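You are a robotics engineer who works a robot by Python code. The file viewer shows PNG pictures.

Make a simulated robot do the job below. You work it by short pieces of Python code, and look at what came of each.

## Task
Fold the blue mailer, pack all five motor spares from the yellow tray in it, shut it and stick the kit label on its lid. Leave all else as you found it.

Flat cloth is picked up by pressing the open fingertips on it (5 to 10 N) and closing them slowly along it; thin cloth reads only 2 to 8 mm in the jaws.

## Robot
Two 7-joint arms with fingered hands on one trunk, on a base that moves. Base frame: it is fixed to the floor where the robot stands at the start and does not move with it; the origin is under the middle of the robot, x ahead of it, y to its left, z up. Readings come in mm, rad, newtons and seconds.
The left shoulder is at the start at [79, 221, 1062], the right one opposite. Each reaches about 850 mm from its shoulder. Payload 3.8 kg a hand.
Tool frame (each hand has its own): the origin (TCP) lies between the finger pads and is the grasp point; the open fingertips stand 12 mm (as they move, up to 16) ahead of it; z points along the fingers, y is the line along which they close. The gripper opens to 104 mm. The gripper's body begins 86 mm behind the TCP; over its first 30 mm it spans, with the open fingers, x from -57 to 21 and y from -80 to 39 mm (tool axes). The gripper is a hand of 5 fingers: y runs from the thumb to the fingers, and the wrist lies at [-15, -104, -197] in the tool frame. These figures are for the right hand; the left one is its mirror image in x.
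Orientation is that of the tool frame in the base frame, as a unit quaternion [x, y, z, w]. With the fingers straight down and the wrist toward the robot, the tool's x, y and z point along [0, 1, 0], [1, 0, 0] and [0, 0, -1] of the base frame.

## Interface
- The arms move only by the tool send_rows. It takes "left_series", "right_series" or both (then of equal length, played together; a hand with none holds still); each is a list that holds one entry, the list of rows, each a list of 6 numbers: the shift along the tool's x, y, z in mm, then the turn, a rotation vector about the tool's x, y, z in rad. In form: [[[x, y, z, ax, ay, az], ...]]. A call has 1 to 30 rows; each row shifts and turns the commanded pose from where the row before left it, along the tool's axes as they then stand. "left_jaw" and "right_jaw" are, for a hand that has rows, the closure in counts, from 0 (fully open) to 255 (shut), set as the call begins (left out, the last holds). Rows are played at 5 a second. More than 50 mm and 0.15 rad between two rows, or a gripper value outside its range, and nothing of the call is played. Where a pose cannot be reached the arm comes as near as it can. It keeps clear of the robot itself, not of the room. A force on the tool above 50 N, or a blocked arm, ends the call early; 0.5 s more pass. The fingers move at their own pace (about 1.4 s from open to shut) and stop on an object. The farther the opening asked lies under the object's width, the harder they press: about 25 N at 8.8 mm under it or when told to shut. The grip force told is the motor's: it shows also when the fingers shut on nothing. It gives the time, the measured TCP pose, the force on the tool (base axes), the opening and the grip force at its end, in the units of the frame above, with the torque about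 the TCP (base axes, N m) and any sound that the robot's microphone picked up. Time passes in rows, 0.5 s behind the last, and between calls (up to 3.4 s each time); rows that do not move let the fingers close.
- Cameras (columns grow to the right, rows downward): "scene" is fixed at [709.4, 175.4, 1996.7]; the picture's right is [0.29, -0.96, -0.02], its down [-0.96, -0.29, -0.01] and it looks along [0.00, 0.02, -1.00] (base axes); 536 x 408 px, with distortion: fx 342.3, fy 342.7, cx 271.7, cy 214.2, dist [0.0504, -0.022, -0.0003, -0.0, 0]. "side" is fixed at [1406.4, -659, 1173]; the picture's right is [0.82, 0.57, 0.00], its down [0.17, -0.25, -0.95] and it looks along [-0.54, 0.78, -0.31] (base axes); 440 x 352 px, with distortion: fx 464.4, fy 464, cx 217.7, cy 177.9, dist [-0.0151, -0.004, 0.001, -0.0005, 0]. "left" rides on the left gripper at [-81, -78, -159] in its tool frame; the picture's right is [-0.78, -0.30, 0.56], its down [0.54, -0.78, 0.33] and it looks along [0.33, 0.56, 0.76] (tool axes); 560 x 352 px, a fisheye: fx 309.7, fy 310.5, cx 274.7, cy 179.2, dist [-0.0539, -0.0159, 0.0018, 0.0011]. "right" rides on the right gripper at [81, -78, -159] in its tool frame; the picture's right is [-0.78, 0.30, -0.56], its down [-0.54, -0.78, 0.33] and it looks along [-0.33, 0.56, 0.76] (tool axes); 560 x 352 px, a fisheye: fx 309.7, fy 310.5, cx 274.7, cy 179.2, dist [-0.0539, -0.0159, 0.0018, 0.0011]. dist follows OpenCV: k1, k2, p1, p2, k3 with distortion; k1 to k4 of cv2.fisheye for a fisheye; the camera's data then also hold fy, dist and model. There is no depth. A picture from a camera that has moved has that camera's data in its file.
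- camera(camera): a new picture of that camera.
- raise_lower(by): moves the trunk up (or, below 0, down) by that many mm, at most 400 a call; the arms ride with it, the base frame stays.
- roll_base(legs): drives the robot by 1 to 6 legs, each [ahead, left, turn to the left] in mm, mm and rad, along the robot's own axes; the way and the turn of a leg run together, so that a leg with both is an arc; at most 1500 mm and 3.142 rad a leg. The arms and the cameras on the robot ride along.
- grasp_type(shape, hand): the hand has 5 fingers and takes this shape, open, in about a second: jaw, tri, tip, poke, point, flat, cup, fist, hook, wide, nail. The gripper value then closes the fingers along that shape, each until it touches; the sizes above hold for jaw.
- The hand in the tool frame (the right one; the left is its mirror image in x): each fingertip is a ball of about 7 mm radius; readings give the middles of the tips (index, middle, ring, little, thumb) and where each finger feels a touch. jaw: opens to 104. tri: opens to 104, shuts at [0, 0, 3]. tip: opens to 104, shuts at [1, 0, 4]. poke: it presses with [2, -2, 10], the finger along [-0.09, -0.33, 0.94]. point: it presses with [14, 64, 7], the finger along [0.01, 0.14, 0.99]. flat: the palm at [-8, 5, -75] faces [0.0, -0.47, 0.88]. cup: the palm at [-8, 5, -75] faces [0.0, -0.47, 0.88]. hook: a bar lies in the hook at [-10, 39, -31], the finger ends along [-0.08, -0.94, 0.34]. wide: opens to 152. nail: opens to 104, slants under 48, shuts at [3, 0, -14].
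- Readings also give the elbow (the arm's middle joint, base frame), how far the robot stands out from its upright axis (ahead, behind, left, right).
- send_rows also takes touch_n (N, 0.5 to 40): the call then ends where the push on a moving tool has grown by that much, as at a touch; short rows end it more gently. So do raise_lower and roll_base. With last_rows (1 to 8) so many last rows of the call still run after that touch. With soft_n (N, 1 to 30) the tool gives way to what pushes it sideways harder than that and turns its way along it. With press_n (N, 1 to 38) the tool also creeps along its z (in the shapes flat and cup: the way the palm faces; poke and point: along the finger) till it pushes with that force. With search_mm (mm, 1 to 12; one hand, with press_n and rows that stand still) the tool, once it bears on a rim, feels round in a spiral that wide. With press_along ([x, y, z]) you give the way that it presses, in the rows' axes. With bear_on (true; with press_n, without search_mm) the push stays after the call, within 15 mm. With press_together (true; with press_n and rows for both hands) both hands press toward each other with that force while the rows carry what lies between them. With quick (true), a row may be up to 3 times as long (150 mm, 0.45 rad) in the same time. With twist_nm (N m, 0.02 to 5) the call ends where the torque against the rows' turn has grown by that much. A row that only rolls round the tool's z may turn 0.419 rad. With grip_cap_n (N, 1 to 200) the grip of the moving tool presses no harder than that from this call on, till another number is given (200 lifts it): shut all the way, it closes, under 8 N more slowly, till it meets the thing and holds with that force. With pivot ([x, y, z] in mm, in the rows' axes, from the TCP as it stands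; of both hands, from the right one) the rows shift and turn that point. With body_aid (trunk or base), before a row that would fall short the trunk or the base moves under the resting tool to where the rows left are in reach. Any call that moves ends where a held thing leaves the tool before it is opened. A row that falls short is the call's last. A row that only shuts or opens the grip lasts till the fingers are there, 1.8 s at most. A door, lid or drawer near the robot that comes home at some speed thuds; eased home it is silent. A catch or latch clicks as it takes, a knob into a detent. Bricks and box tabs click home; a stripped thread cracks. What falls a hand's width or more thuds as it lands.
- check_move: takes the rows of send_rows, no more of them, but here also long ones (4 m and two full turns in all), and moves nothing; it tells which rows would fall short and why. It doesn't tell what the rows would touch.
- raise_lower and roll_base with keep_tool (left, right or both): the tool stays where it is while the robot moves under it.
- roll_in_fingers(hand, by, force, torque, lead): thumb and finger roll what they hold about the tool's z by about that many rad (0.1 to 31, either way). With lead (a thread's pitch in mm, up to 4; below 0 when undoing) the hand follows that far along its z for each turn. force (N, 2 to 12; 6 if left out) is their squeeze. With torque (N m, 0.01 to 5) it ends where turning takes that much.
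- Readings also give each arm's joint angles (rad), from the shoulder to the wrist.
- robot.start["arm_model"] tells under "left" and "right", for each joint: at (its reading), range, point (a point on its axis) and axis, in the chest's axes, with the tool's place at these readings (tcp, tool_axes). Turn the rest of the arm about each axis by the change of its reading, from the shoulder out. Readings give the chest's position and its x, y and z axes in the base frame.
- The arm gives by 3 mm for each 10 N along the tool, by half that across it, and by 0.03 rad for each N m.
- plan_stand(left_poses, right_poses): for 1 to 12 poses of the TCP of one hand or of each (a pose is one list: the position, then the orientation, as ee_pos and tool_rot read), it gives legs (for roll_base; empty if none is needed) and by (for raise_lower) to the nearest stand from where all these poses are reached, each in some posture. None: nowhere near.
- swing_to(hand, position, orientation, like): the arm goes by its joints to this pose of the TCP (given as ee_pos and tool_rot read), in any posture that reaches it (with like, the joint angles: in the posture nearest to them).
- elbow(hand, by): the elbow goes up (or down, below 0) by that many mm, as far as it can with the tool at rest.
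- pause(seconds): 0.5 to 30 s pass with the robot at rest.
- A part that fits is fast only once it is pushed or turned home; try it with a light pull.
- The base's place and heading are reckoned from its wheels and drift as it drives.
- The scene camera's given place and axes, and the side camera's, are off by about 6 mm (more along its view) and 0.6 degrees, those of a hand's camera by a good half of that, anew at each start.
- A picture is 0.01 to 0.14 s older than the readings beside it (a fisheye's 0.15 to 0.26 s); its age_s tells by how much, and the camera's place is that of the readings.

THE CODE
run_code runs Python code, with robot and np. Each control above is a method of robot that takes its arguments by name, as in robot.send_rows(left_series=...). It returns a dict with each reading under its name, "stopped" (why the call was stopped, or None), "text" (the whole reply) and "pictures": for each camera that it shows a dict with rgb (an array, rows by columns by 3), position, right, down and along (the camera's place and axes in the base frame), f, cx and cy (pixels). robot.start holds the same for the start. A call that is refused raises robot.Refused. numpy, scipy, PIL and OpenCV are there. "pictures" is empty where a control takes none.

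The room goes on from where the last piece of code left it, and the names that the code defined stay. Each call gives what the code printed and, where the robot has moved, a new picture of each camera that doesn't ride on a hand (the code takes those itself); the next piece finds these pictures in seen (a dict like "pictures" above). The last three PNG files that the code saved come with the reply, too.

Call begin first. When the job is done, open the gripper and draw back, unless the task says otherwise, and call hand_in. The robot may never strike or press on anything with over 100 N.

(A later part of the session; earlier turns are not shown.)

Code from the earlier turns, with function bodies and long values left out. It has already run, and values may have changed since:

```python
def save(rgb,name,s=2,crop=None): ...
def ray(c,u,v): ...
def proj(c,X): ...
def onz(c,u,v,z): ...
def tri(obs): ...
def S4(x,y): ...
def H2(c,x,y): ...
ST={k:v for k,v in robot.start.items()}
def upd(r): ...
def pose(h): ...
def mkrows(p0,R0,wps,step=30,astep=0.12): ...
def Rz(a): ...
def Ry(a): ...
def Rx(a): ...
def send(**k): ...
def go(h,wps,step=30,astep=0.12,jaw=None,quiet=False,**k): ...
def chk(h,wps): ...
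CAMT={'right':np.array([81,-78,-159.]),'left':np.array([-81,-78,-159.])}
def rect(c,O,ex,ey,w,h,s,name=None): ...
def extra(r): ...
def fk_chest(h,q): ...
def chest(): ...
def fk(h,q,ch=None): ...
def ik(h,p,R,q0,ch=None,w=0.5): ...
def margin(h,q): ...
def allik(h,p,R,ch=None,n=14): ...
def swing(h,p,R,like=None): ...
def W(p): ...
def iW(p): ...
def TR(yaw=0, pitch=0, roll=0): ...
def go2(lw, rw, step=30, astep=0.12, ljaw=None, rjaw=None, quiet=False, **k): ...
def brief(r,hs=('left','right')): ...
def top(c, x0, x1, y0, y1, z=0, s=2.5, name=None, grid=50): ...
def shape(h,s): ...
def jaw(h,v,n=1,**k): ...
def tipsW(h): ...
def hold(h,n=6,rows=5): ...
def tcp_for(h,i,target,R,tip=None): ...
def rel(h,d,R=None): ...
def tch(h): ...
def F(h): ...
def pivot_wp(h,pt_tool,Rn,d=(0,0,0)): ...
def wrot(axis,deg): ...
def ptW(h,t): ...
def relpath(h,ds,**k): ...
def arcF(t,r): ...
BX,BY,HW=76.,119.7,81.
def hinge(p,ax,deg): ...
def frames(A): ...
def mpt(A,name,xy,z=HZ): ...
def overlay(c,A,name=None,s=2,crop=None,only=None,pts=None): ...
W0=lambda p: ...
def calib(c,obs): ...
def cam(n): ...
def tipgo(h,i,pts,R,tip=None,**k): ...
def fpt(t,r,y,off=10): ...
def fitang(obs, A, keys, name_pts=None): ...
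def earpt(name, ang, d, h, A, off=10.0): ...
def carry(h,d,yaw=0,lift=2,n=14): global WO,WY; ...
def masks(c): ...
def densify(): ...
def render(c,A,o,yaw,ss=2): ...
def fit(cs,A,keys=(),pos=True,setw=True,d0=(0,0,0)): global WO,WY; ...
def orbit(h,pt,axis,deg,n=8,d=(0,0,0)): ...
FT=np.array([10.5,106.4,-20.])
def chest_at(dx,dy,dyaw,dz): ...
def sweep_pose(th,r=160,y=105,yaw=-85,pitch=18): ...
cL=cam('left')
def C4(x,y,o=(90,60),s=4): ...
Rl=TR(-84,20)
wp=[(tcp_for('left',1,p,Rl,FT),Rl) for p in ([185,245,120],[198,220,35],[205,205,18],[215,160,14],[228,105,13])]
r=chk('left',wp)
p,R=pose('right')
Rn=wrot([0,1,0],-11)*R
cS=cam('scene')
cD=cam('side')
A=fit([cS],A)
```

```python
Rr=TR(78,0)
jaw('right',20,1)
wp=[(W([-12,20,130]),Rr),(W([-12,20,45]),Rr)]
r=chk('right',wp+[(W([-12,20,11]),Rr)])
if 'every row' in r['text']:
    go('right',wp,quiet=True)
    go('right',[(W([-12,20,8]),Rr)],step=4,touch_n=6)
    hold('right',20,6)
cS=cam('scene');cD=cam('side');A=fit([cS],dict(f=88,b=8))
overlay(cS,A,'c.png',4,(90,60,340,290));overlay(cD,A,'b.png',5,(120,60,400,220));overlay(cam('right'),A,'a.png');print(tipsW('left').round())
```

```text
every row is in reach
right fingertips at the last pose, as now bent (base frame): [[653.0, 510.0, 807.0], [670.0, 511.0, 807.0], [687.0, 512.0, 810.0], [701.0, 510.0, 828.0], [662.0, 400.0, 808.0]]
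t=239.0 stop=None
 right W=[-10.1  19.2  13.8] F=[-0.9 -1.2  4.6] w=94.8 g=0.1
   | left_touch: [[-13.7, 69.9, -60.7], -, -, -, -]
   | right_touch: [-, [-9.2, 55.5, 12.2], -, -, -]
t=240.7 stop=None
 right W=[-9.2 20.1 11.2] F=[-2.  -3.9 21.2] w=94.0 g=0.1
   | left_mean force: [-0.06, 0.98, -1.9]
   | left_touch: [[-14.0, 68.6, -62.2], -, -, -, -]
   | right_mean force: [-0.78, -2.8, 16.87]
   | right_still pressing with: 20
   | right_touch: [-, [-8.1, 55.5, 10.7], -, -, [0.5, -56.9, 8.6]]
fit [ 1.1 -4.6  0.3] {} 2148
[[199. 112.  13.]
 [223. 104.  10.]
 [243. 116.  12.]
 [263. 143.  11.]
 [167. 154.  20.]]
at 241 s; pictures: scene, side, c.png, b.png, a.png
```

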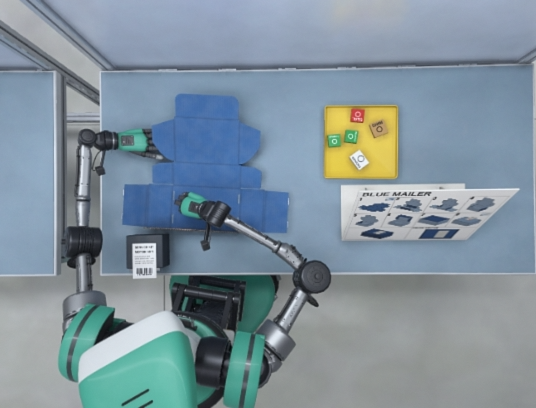

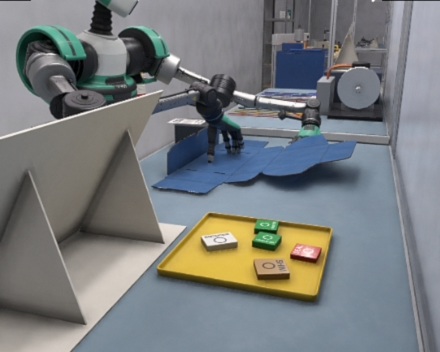

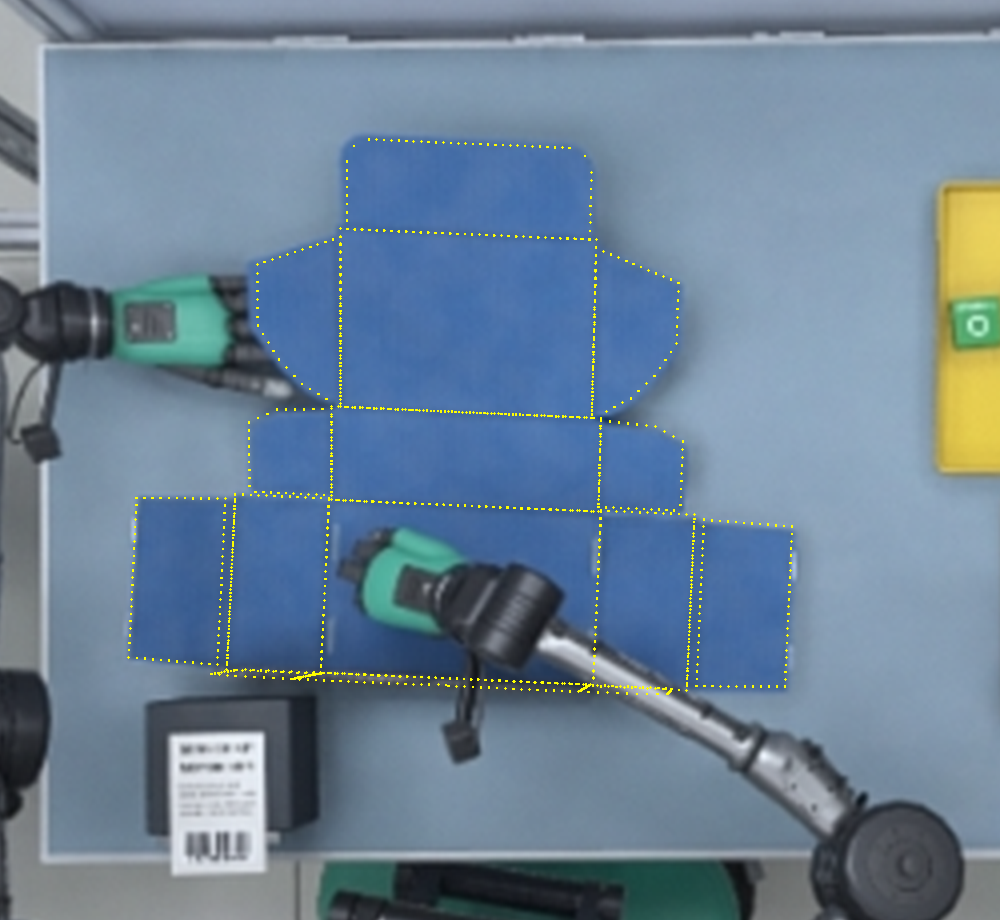

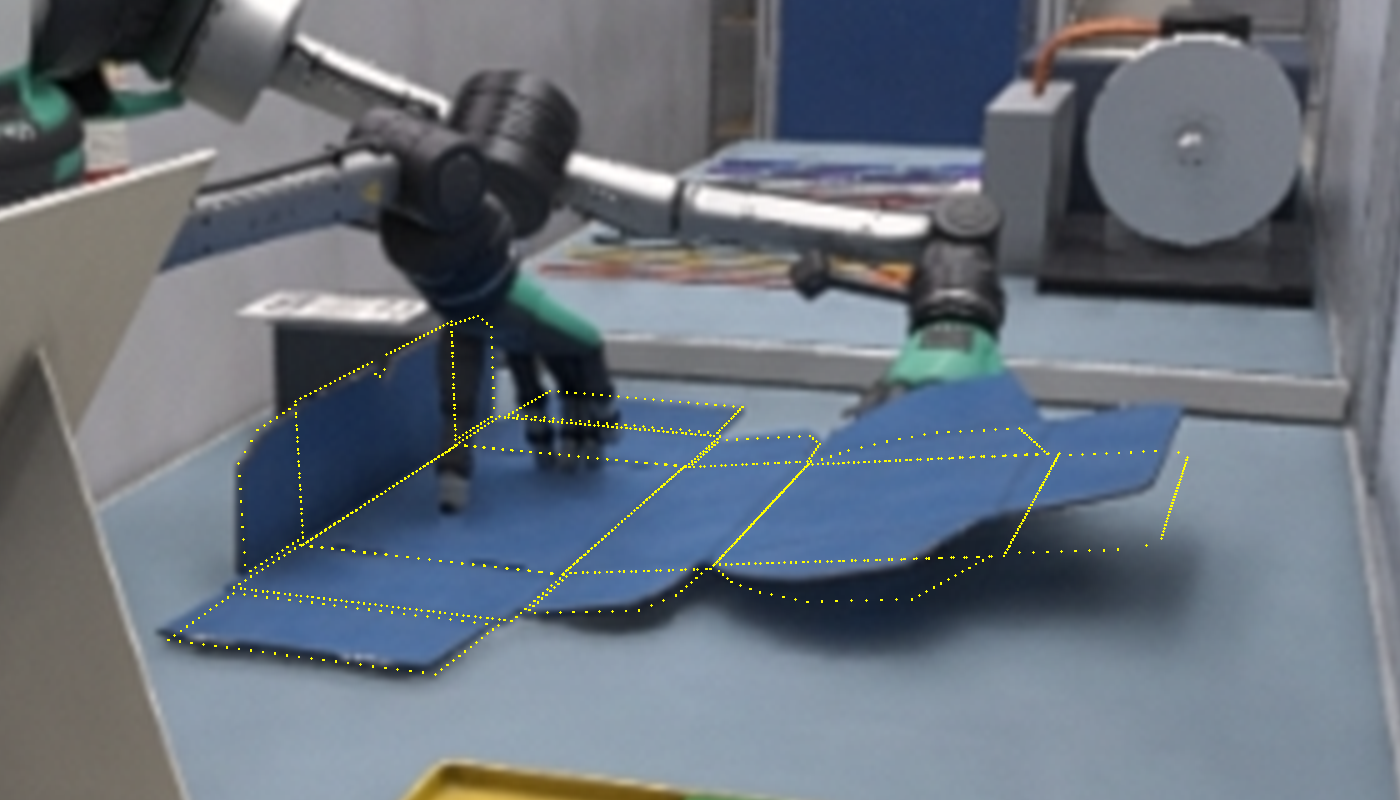

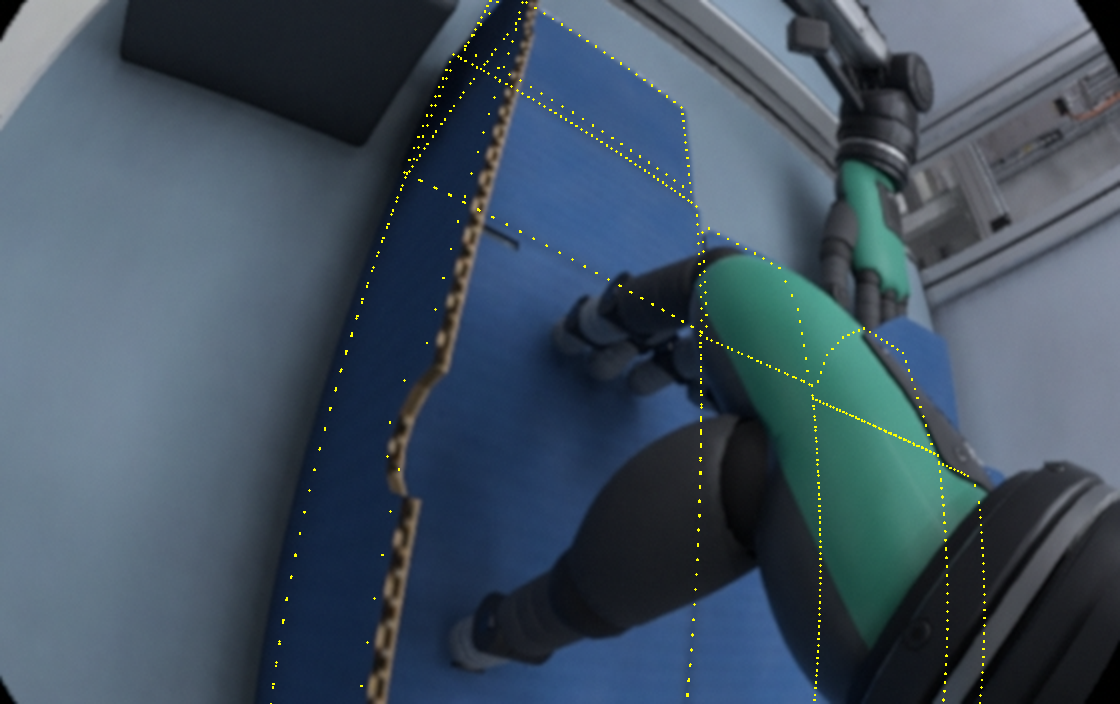

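```python
IT=np.array(ST['left_fingertips'][0]);Rl0=pose('left')[1]
def sw(th,r=130,y=104):
    a=np.radians(th);R=wrot([0,-1,0],np.clip(0.85*(th-8),0,65))*TR(-84-6*min(1,th/40),20+8*min(1,th/50))
    return tcp_for('left',0,[BX+r*np.cos(a),y,r*np.sin(a)],R,IT),R
q=ST['left_joint angles']
for th in (15,30,45,60,80):
    p,R=sw(th);q,e=ik('left',p,R,q);J=fk('left',q)[2];print(th,round(e,1),q,iW(J[3]).round(),iW(J[5]).round(),iW(p+R.apply(CAMT['left'])).round())
wp=[sw(t,y=110-6*min(1,t/30)) for t in range(12,81,4)]
r=chk('left',wp)
if 'every row' in r['text']:
    go('left',wp[:9],step=12);go('left',wp[9:],step=12)
cS=cam('scene');cD=cam('side');A=dict(f=87,b=80,lid=10)
overlay(cS,A,'c.png',4,(90,60,340,290));overlay(cD,A,'b.png',4,(100,20,400,220));overlay(cam('left'),A,'a.png');print(tipsW('left').round())
```

```text
15 0.0 [ 1.21  0.49 -0.52  0.58  1.75 -1.46 -1.71] [-122.  326.  162.] [203. 358. 117.] [112. 313.  82.]
30 0.0 [ 1.09  0.58 -0.44  0.86  1.8  -1.39 -1.78] [-145.  353.  142.] [184. 360. 140.] [101. 318.  87.]
45 0.0 [ 0.96  0.64 -0.35  1.1   1.84 -1.32 -1.88] [-169.  373.  126.] [158. 363. 158.] [ 88. 322.  89.]
60 0.0 [ 0.79  0.7  -0.24  1.35  1.87 -1.22 -1.98] [-202.  394.  109.] [119. 364. 172.] [ 65. 322.  90.]
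80 0.0 [ 0.54  0.72 -0.04  1.65  1.88 -1.11 -2.15] [-252.  409.   84.] [ 61. 364. 179.] [ 33. 322.  84.]
every row is in reach
left fingertips at the last pose, as now bent (base frame): [[750.0, 562.0, 929.0], [763.0, 554.0, 948.0], [771.0, 566.0, 968.0], [778.0, 594.0, 985.0], [725.0, 603.0, 904.0]]
t=243.2 stop=None
 left W=[213.5 180.9  40. ] F=[ 1.5  0.7 -2.4] w=0.0 g=0.1
   | left_touch: [[-15.0, 90.4, -42.6], -, -, -, -]
   | right_still pressing with: 20
   | right_touch: [-, [-8.2, 56.6, 12.0], -, -, [2.7, -60.0, 8.4]]
t=245.5 stop=None
 left W=[162.7 177.8 107. ] F=[ 2.1  1.4 -1.6] w=0.0 g=0.0
   | left_touch: [[-17.1, 100.0, -30.9], -, -, -, [-41.0, 62.3, -51.5]]
   | right_still pressing with: 20
   | right_touch: [-, [-8.8, 57.5, 11.3], -, -, [3.0, -60.7, 9.1]]
[[ 97. 105. 130.]
 [110.  93. 149.]
 [120. 103. 168.]
 [136. 129. 184.]
 [ 84. 151. 104.]]
at 246 s; pictures: scene, side, c.png, b.png, a.png
```

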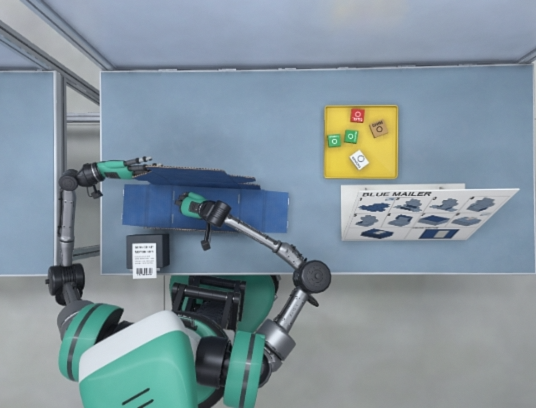

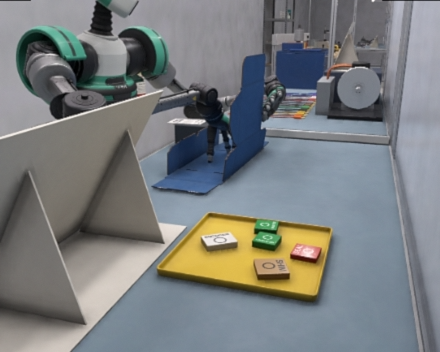

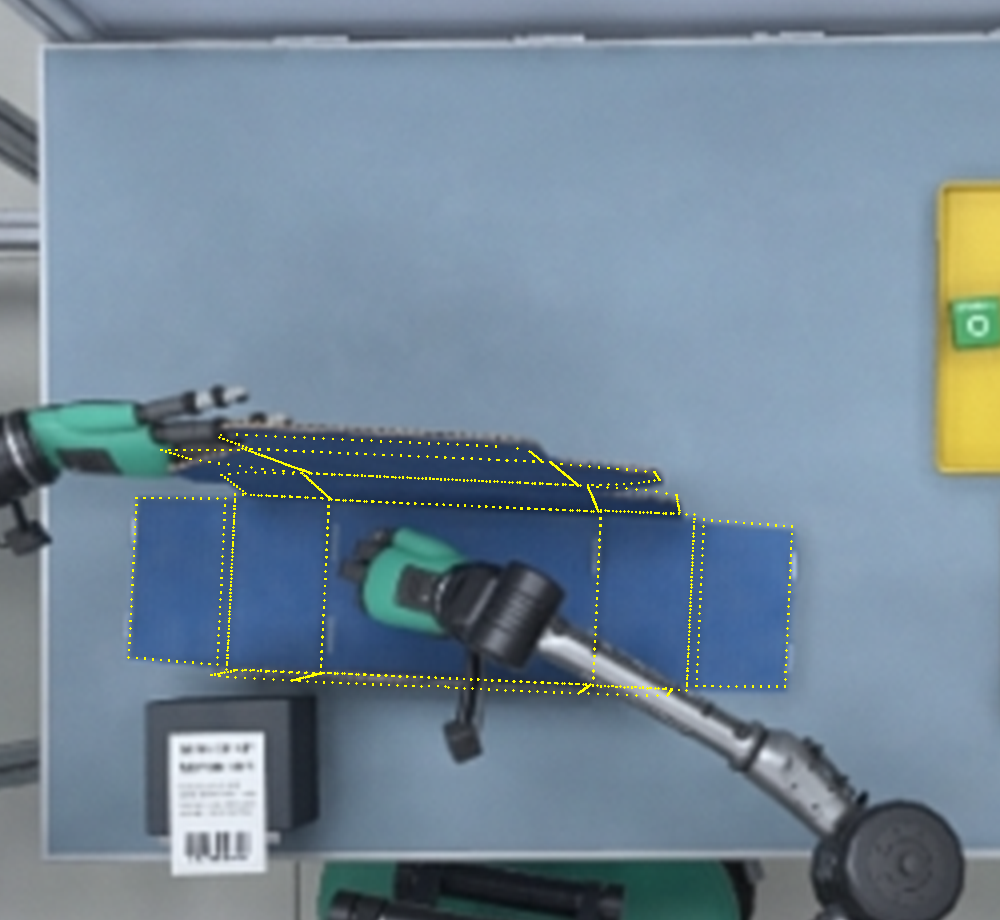

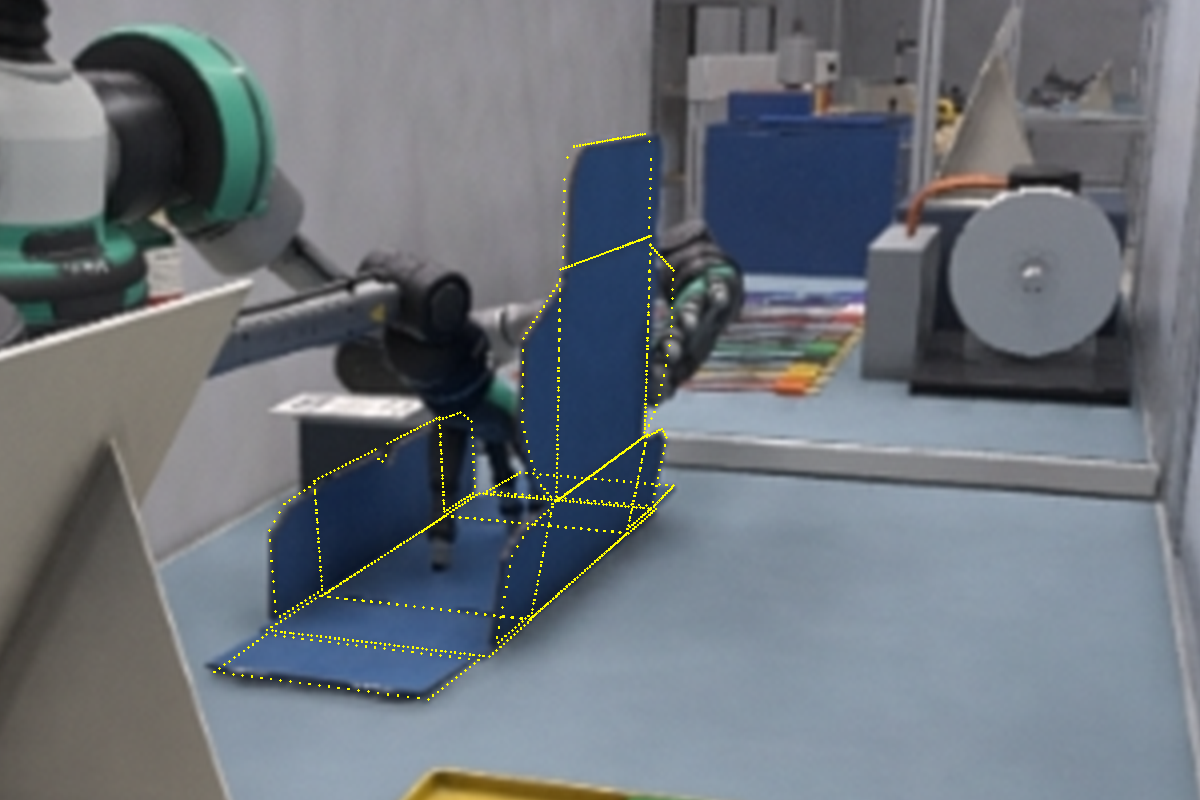

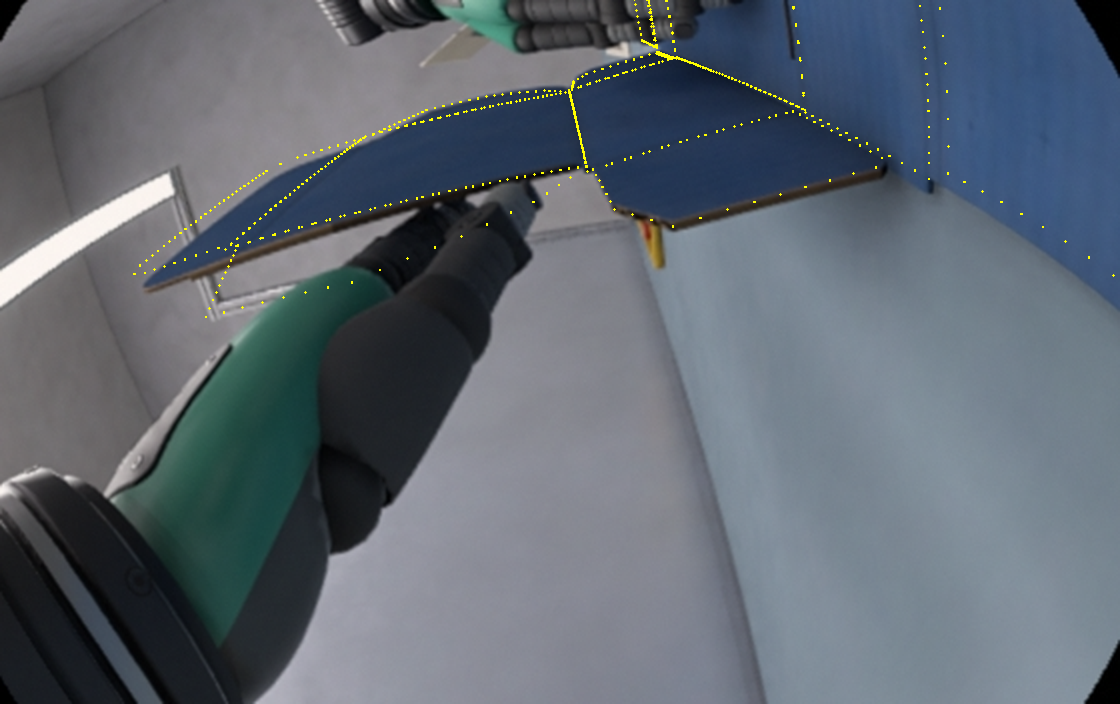

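```python
print(iW(ST['left_elbow']))
go('left',[sw(t) for t in range(76,43,-4)],step=12)
relpath('right',[[0,0,20],[-5,-10,110]],step=20,quiet=True)
Rr=TR(15,0)
wp=[(W([-5,-245,120]),Rr),(W([0,-250,25]),Rr)]
r=chk('right',wp+[(W([0,-250,11]),Rr)])
if 'every row' in r['text']:
    go('right',wp,quiet=True)
    go('right',[(W([0,-250,8]),Rr)],step=4,touch_n=4)
    hold('right',26,6)
cS=cam('scene');cD=cam('side');A=dict(f=87,b=46,lid=3)
overlay(cS,A,'c.png',4,(90,60,340,290));overlay(cD,A,'b.png',4,(100,20,400,220));overlay(cam('right'),A,'a.png');print(tipsW('right').round())
```

```text
[-252.24  416.93   86.7 ]
t=248.6 stop=None
 left W=[213.7 181.4  35.8] F=[ 0.6  0.7 -0.5] w=0.0 g=0.0
   | right_still pressing with: 20
   | right_touch: [-, [-8.3, 57.0, 11.7], -, -, [2.6, -60.1, 8.0]]
every row is in reach
right fingertips at the last pose, as now bent (base frame): [[780.0, 223.0, 806.0], [788.0, 208.0, 806.0], [797.0, 193.0, 809.0], [802.0, 180.0, 827.0], [685.0, 164.0, 808.0]]
t=256.0 stop=stopped in row 5 (right hand): the force on the tool changed by as much as was asked; the commanded pose now lies on the row's line, as far along as the tool got
 right W=[  -1.8 -251.3   14.6] F=[-0.2 -1.4  0.8] w=95.4 g=0.0
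   | left_touch: [[-13.1, 69.3, -59.9], -, -, -, -]
   | right_touch: [-, [-8.2, 56.7, 12.4], -, -, -]
   | stopped in row 5 (right hand): the force on the tool changed by as much as was asked; the commanded pose now lies on the row's line, as far along as the tool got
t=257.7 stop=None
 right W=[   0.5 -252.2   11.5] F=[-4.3 -1.1 26.3] w=94.6 g=0.0
   | left_mean force: [0.34, -0.02, -0.23]
   | left_touch: [[-13.9, 69.9, -59.9], -, -, -, -]
   | right_mean force: [-2.27, -1.61, 19.21]
   | right_still pressing with: 26
   | right_touch: [-, [-8.8, 56.2, 12.5], -, -, [0.4, -57.3, 7.8]]
[[  52. -232.    9.]
 [  56. -249.    9.]
 [  62. -265.   12.]
 [  63. -279.   30.]
 [ -52. -267.    7.]]
at 258 s; pictures: scene, side, c.png, b.png, a.png
```

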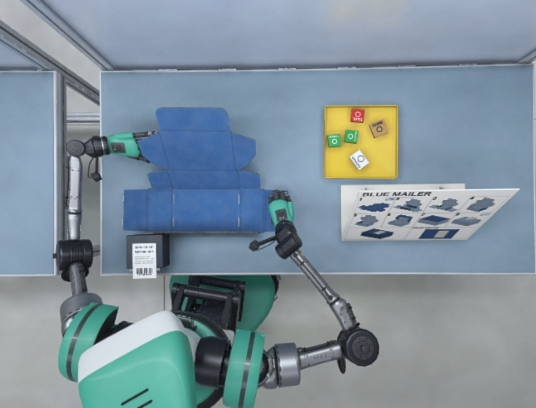

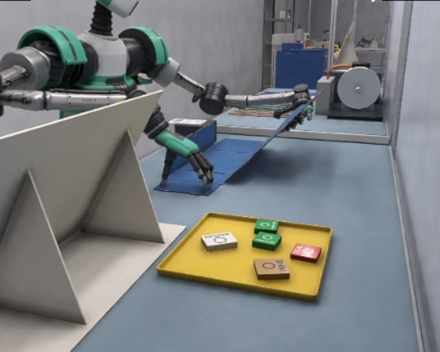

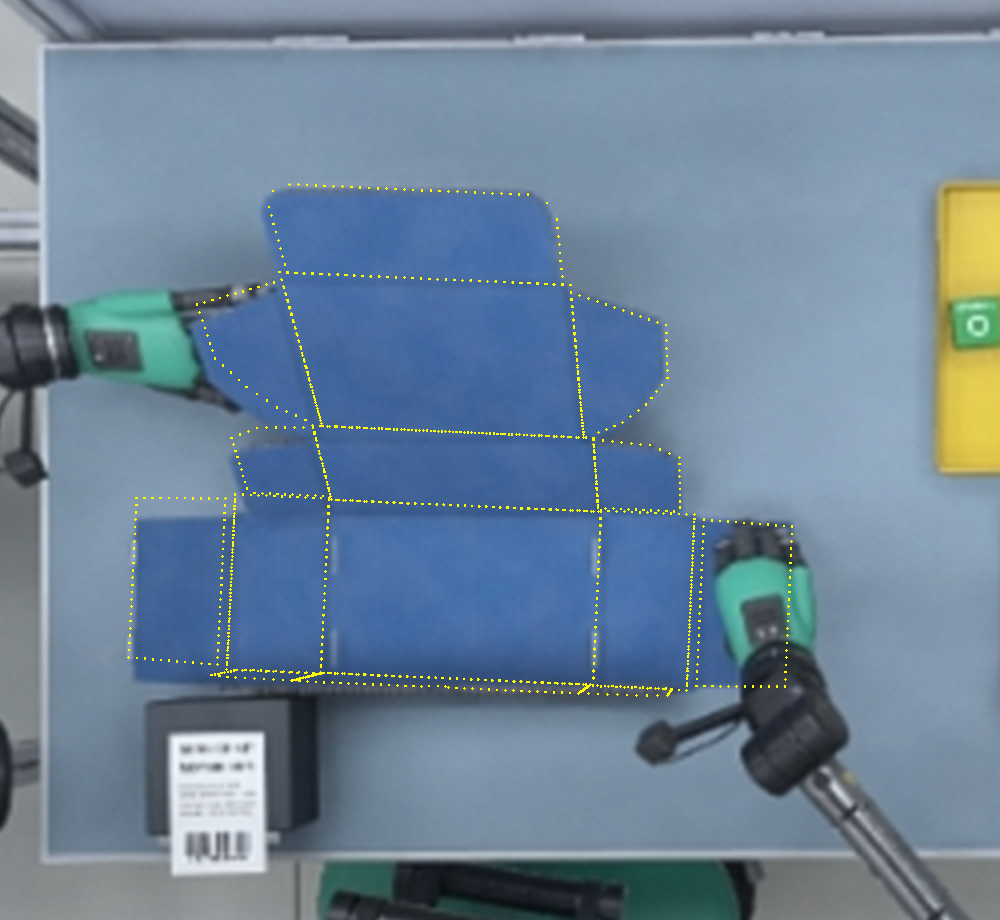

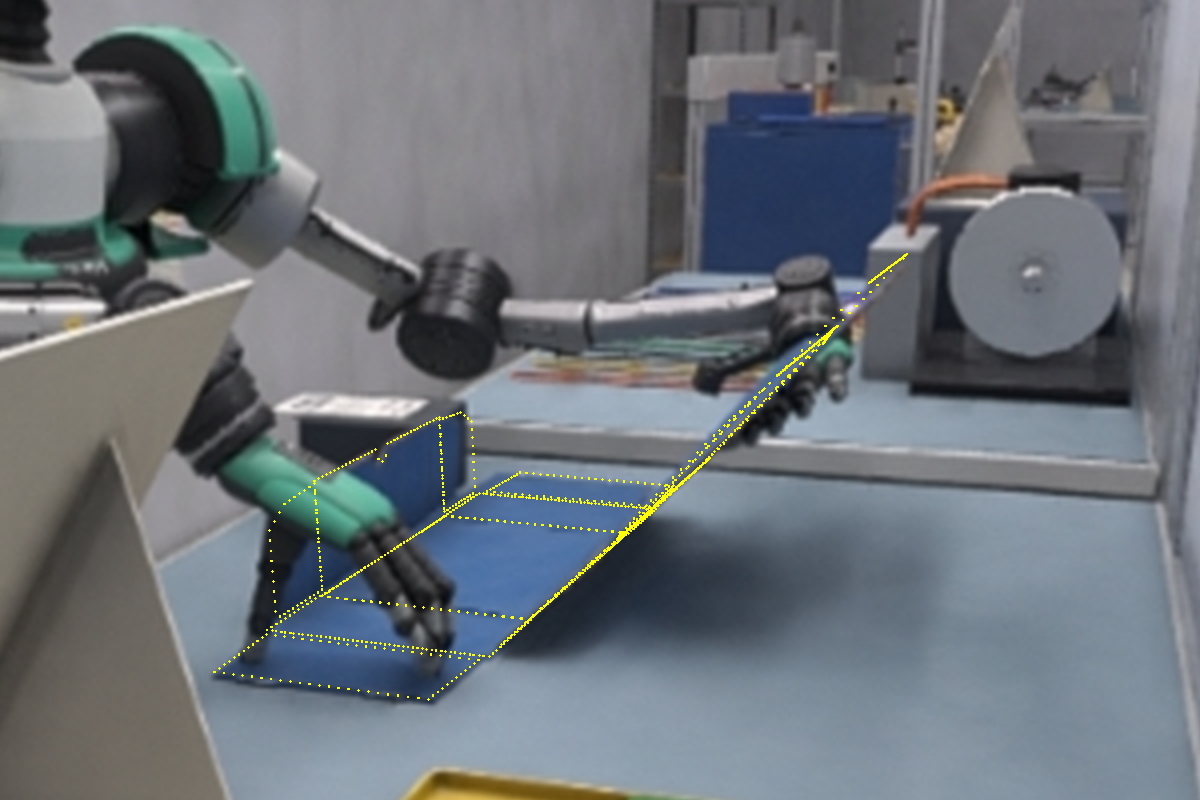

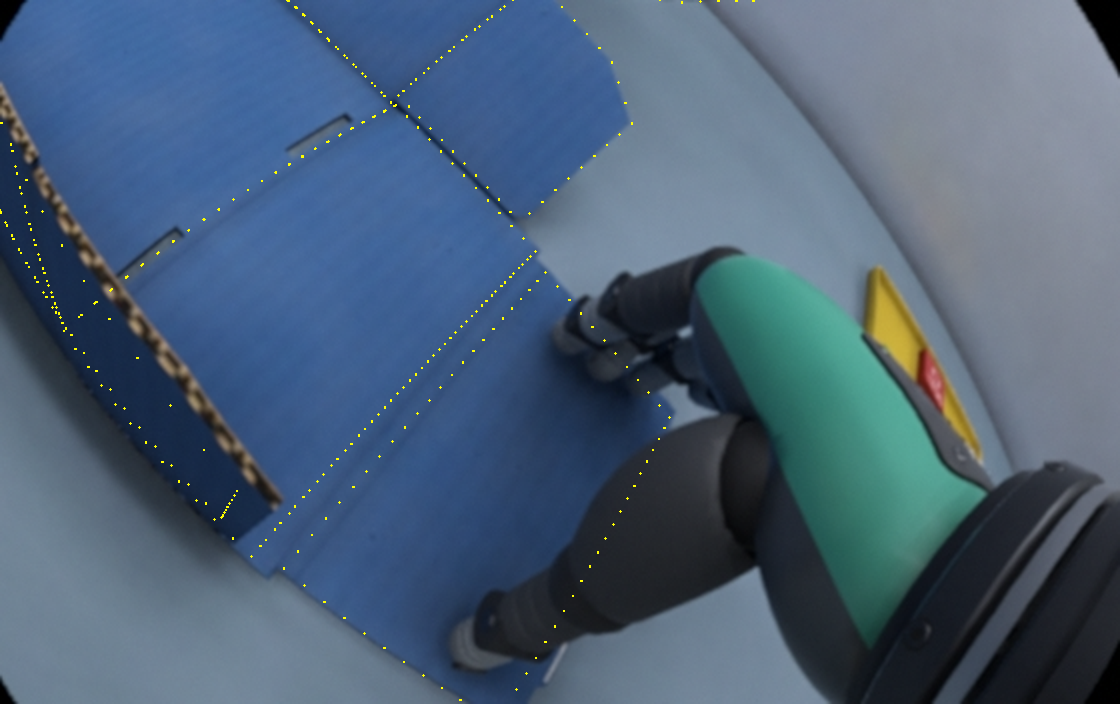

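```python
A=fit([cS],A,['b'])
r=upd(robot.elbow(hand='left',by=80));print(iW(ST['left_elbow']),ST['left_joint angles'])
def sw(th,r=130,y=104):
    a=np.radians(th);R=wrot([0,-1,0],np.clip(0.85*(th-8),0,65)+max(0,th-85)*0.15)*TR(-90,28)
    return tcp_for('left',0,[BX+r*np.cos(a),y,r*np.sin(a)],R,IT),R
q=ST['left_joint angles']
for th in (60,80,100,120):
    p,R=sw(th);q,e=ik('left',p,R,q);J=fk('left',q)[2];print(th,round(e,1),q,iW(J[3]).round(),iW(J[5]).round(),iW(p+R.apply(CAMT['left'])).round())
wp=[sw(t) for t in range(48,105,4)]
r=chk('left',wp)
if 'every row' in r['text']:
    go('left',wp[:9],step=12);print(iW(ST['left_elbow']));go('left',wp[9:],step=12);print(iW(ST['left_elbow']))
cS=cam('scene');cD=cam('side');A=dict(f=87,b=105,lid=8)
overlay(cS,A,'c.png',4,(90,60,340,290));overlay(cD,A,'b.png',4,(100,20,400,220));overlay(cam('left'),A,'a.png');print(tipsW('left').round())
```

```text
fit [-6.8 -3.5  2.4] {'b': np.float64(45.2)} 1634
[-135.07  428.99  198.8 ] [1.332, 0.897, -1.206, 1.068, 2.538, -1.065, -2.096]
60 0.0 [ 1.22  1.13 -1.13  1.46  2.59 -0.81 -2.24] [-186.  479.  213.] [119. 364. 172.] [ 65. 322.  90.]
80 0.0 [ 1.04  1.31 -1.01  1.75  2.77 -0.62 -2.62] [-231.  510.  228.] [ 61. 364. 179.] [ 33. 322.  84.]
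100 0.0 [ 0.44  1.4  -0.45  1.95  2.81 -0.55 -2.78] [-272.  526.  227.] [ 10. 364. 175.] [ -7. 322.  78.]
120 0.0 [-0.2   1.29  0.15  2.09  2.66 -0.54 -2.78] [-316.  529.  200.] [-35. 364. 157.] [-47. 322.  59.]
every row is in reach
left fingertips at the last pose, as now bent (base frame): [[688.0, 543.0, 926.0], [700.0, 534.0, 947.0], [705.0, 545.0, 968.0], [710.0, 574.0, 985.0], [664.0, 584.0, 901.0]]
t=262.3 stop=None
 left W=[162.9 178.3 106.3] F=[ 1.9  0.1 -0.8] w=0.0 g=0.0
   | left_touch: [-, -, -, -, [-41.8, 61.9, -50.9]]
   | right_still pressing with: 26
   | right_touch: [-, [-8.5, 59.4, 11.5], -, -, [1.9, -60.6, 7.6]]
[-230.79  507.07  206.9 ]
t=264.1 stop=None
 left W=[113.6 178.9 111.3] F=[1.  0.8 0.9] w=0.0 g=0.1
   | left_touch: [[-14.5, 95.5, -26.1], -, -, -, [-34.2, 59.3, -44.9]]
   | right_still pressing with: 26
   | right_touch: [-, [-7.8, 59.3, 11.4], -, -, [0.8, -56.8, 8.1]]
[-272.94  527.95  233.2 ]
[[ 52. 107. 125.]
 [ 57.  95. 148.]
 [ 64. 104. 168.]
 [ 76. 130. 185.]
 [ 34. 151. 100.]]
at 264 s; pictures: scene, side, c.png, b.png, a.png
```

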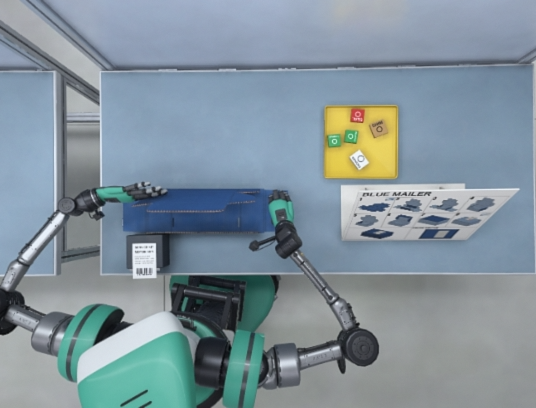

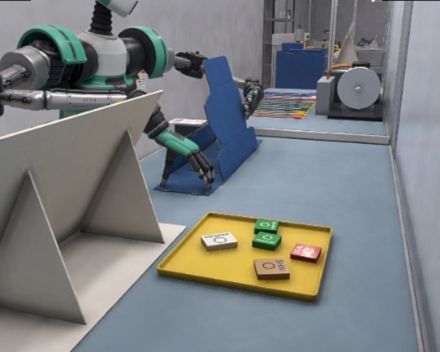

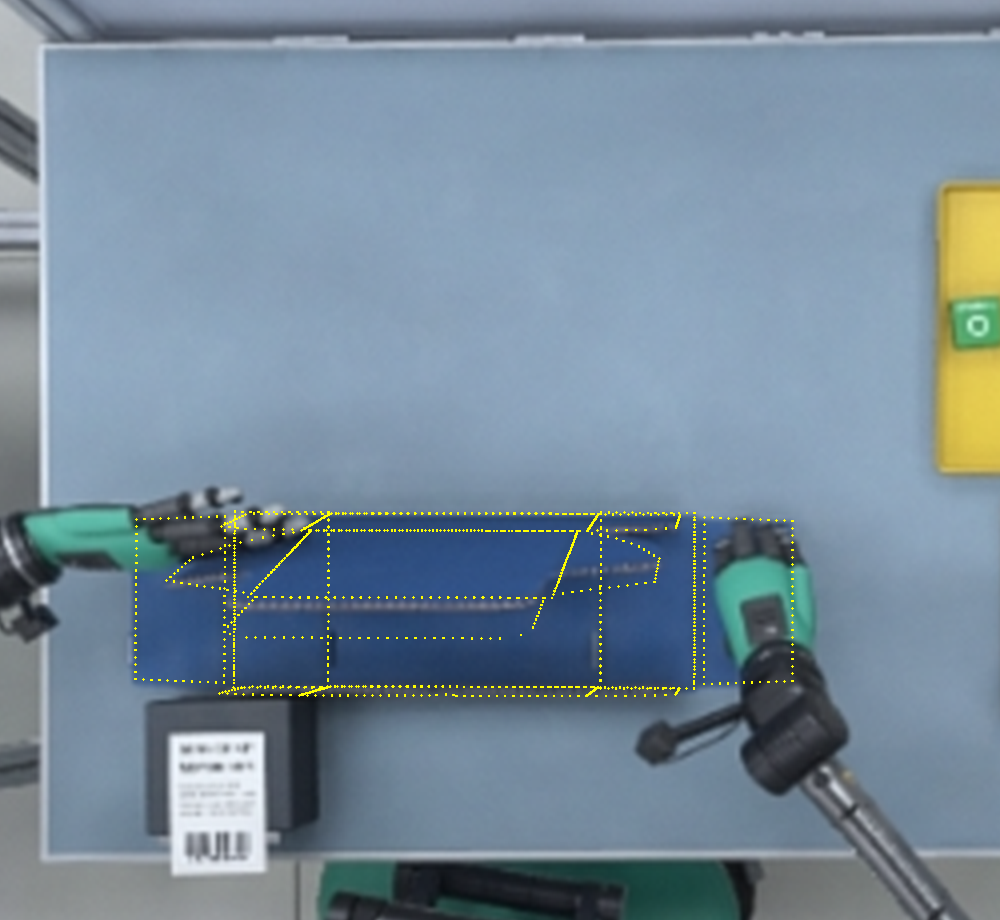

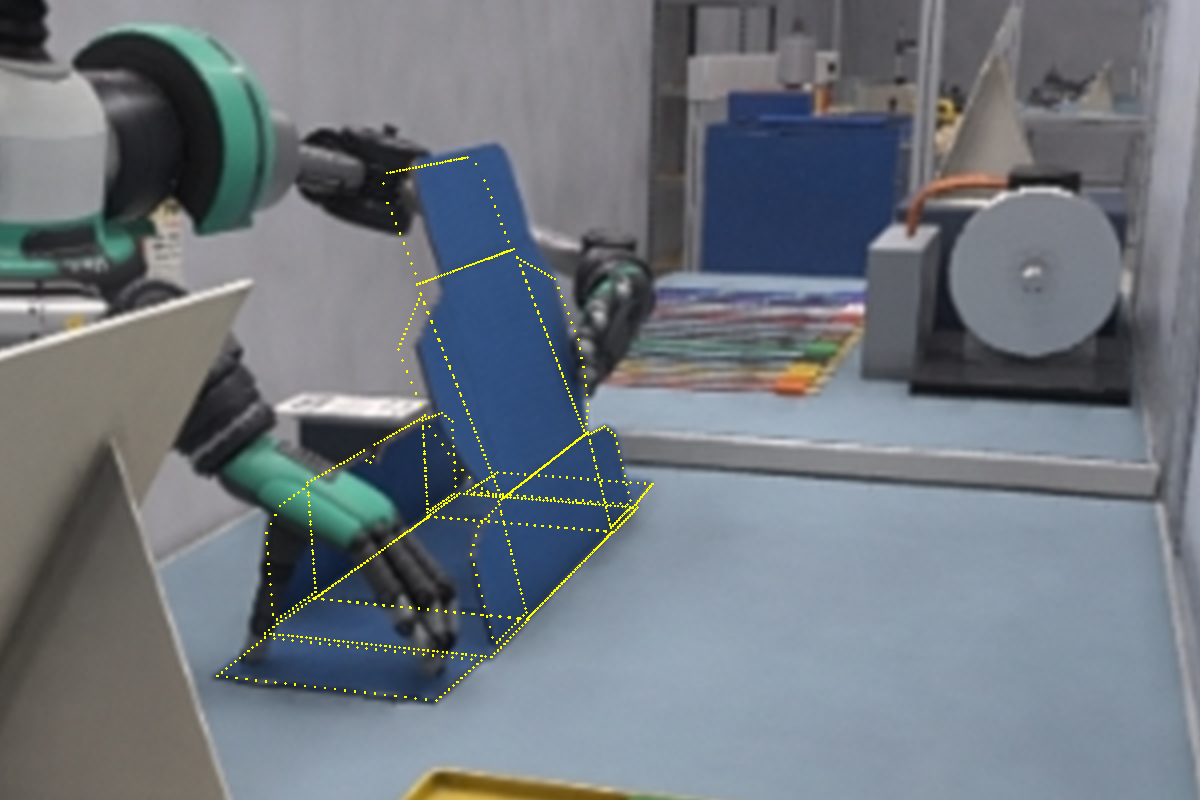

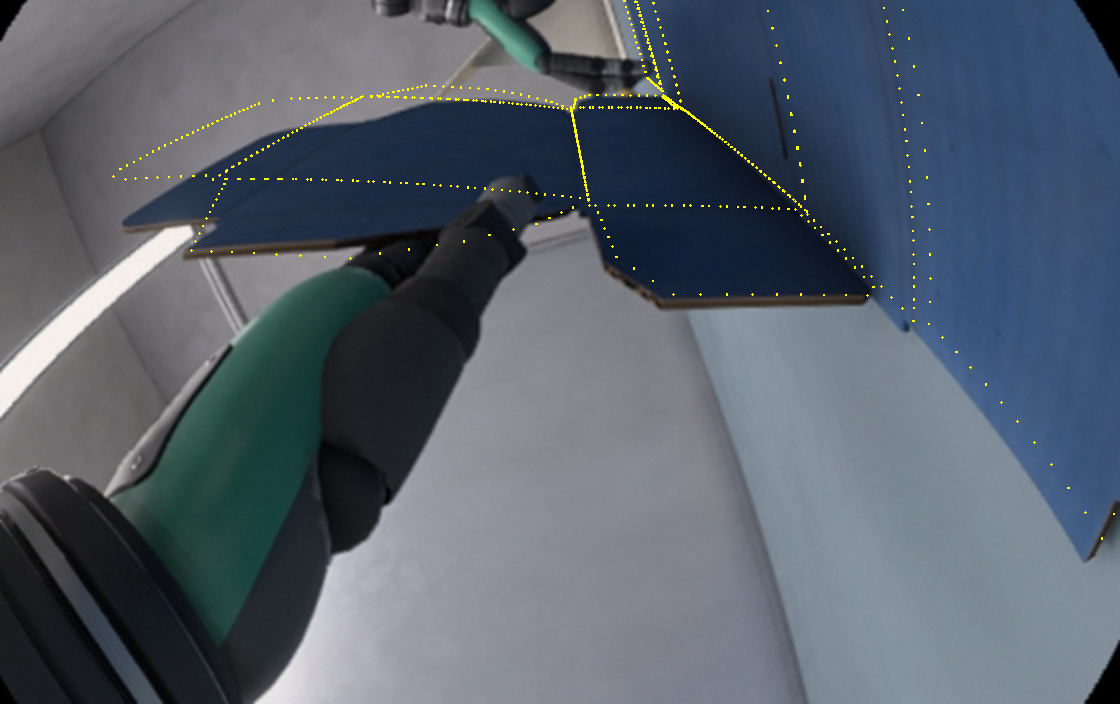

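```python
go('left',[sw(t) for t in range(108,125,4)],step=12);print(iW(ST['left_elbow']),ST['left_joint angles'])
cD=cam('side');A=fit([cD,cam('scene')],dict(f=87,b=119,lid=5),['b','lid'],pos=False)
overlay(cD,A,'a.png',4,(100,20,400,220))
go('left',[sw(t) for t in range(120,87,-4)]+[sw(84,y=125),sw(82,y=160),sw(80,y=215)],step=12)
cS=cam('scene');cD=cam('side');A=fit([cD,cS],dict(f=87,b=90,lid=0),['b','lid'],pos=False)
overlay(cS,A,'c.png',4,(90,60,340,290));overlay(cD,A,'b.png',4,(100,20,400,220));
```

```text
t=265.6 stop=None
 left W=[ 69.2 179.   95.7] F=[2.7 1.6 0. ] w=96.1 g=0.0
   | left_touch: [[-17.8, 88.4, -41.5], -, -, -, [-34.3, 53.9, -47.6]]
   | right_still pressing with: 26
   | right_touch: [-, [-8.3, 57.4, 11.0], -, -, [-0.2, -56.7, 7.8]]
[-321.01  529.52  207.3 ] [-0.325, 1.293, 0.243, 2.124, 2.716, -0.52, -2.852]
fit  {'b': np.float64(131.8), 'lid': np.float64(0.1)} 5998
t=270.0 stop=None
 left W=[161.2 287.6 105.9] F=[-0.4 -0.4 -0.1] w=0.0 g=0.0
   | right_still pressing with: 26
   | right_touch: [-, [-8.1, 58.2, 11.4], -, -, [2.3, -59.6, 8.0]]
fit  {'b': np.float64(85.6), 'lid': np.float64(-0.5)} 5791
at 270 s; pictures: scene, side, a.png, c.png, b.png
```

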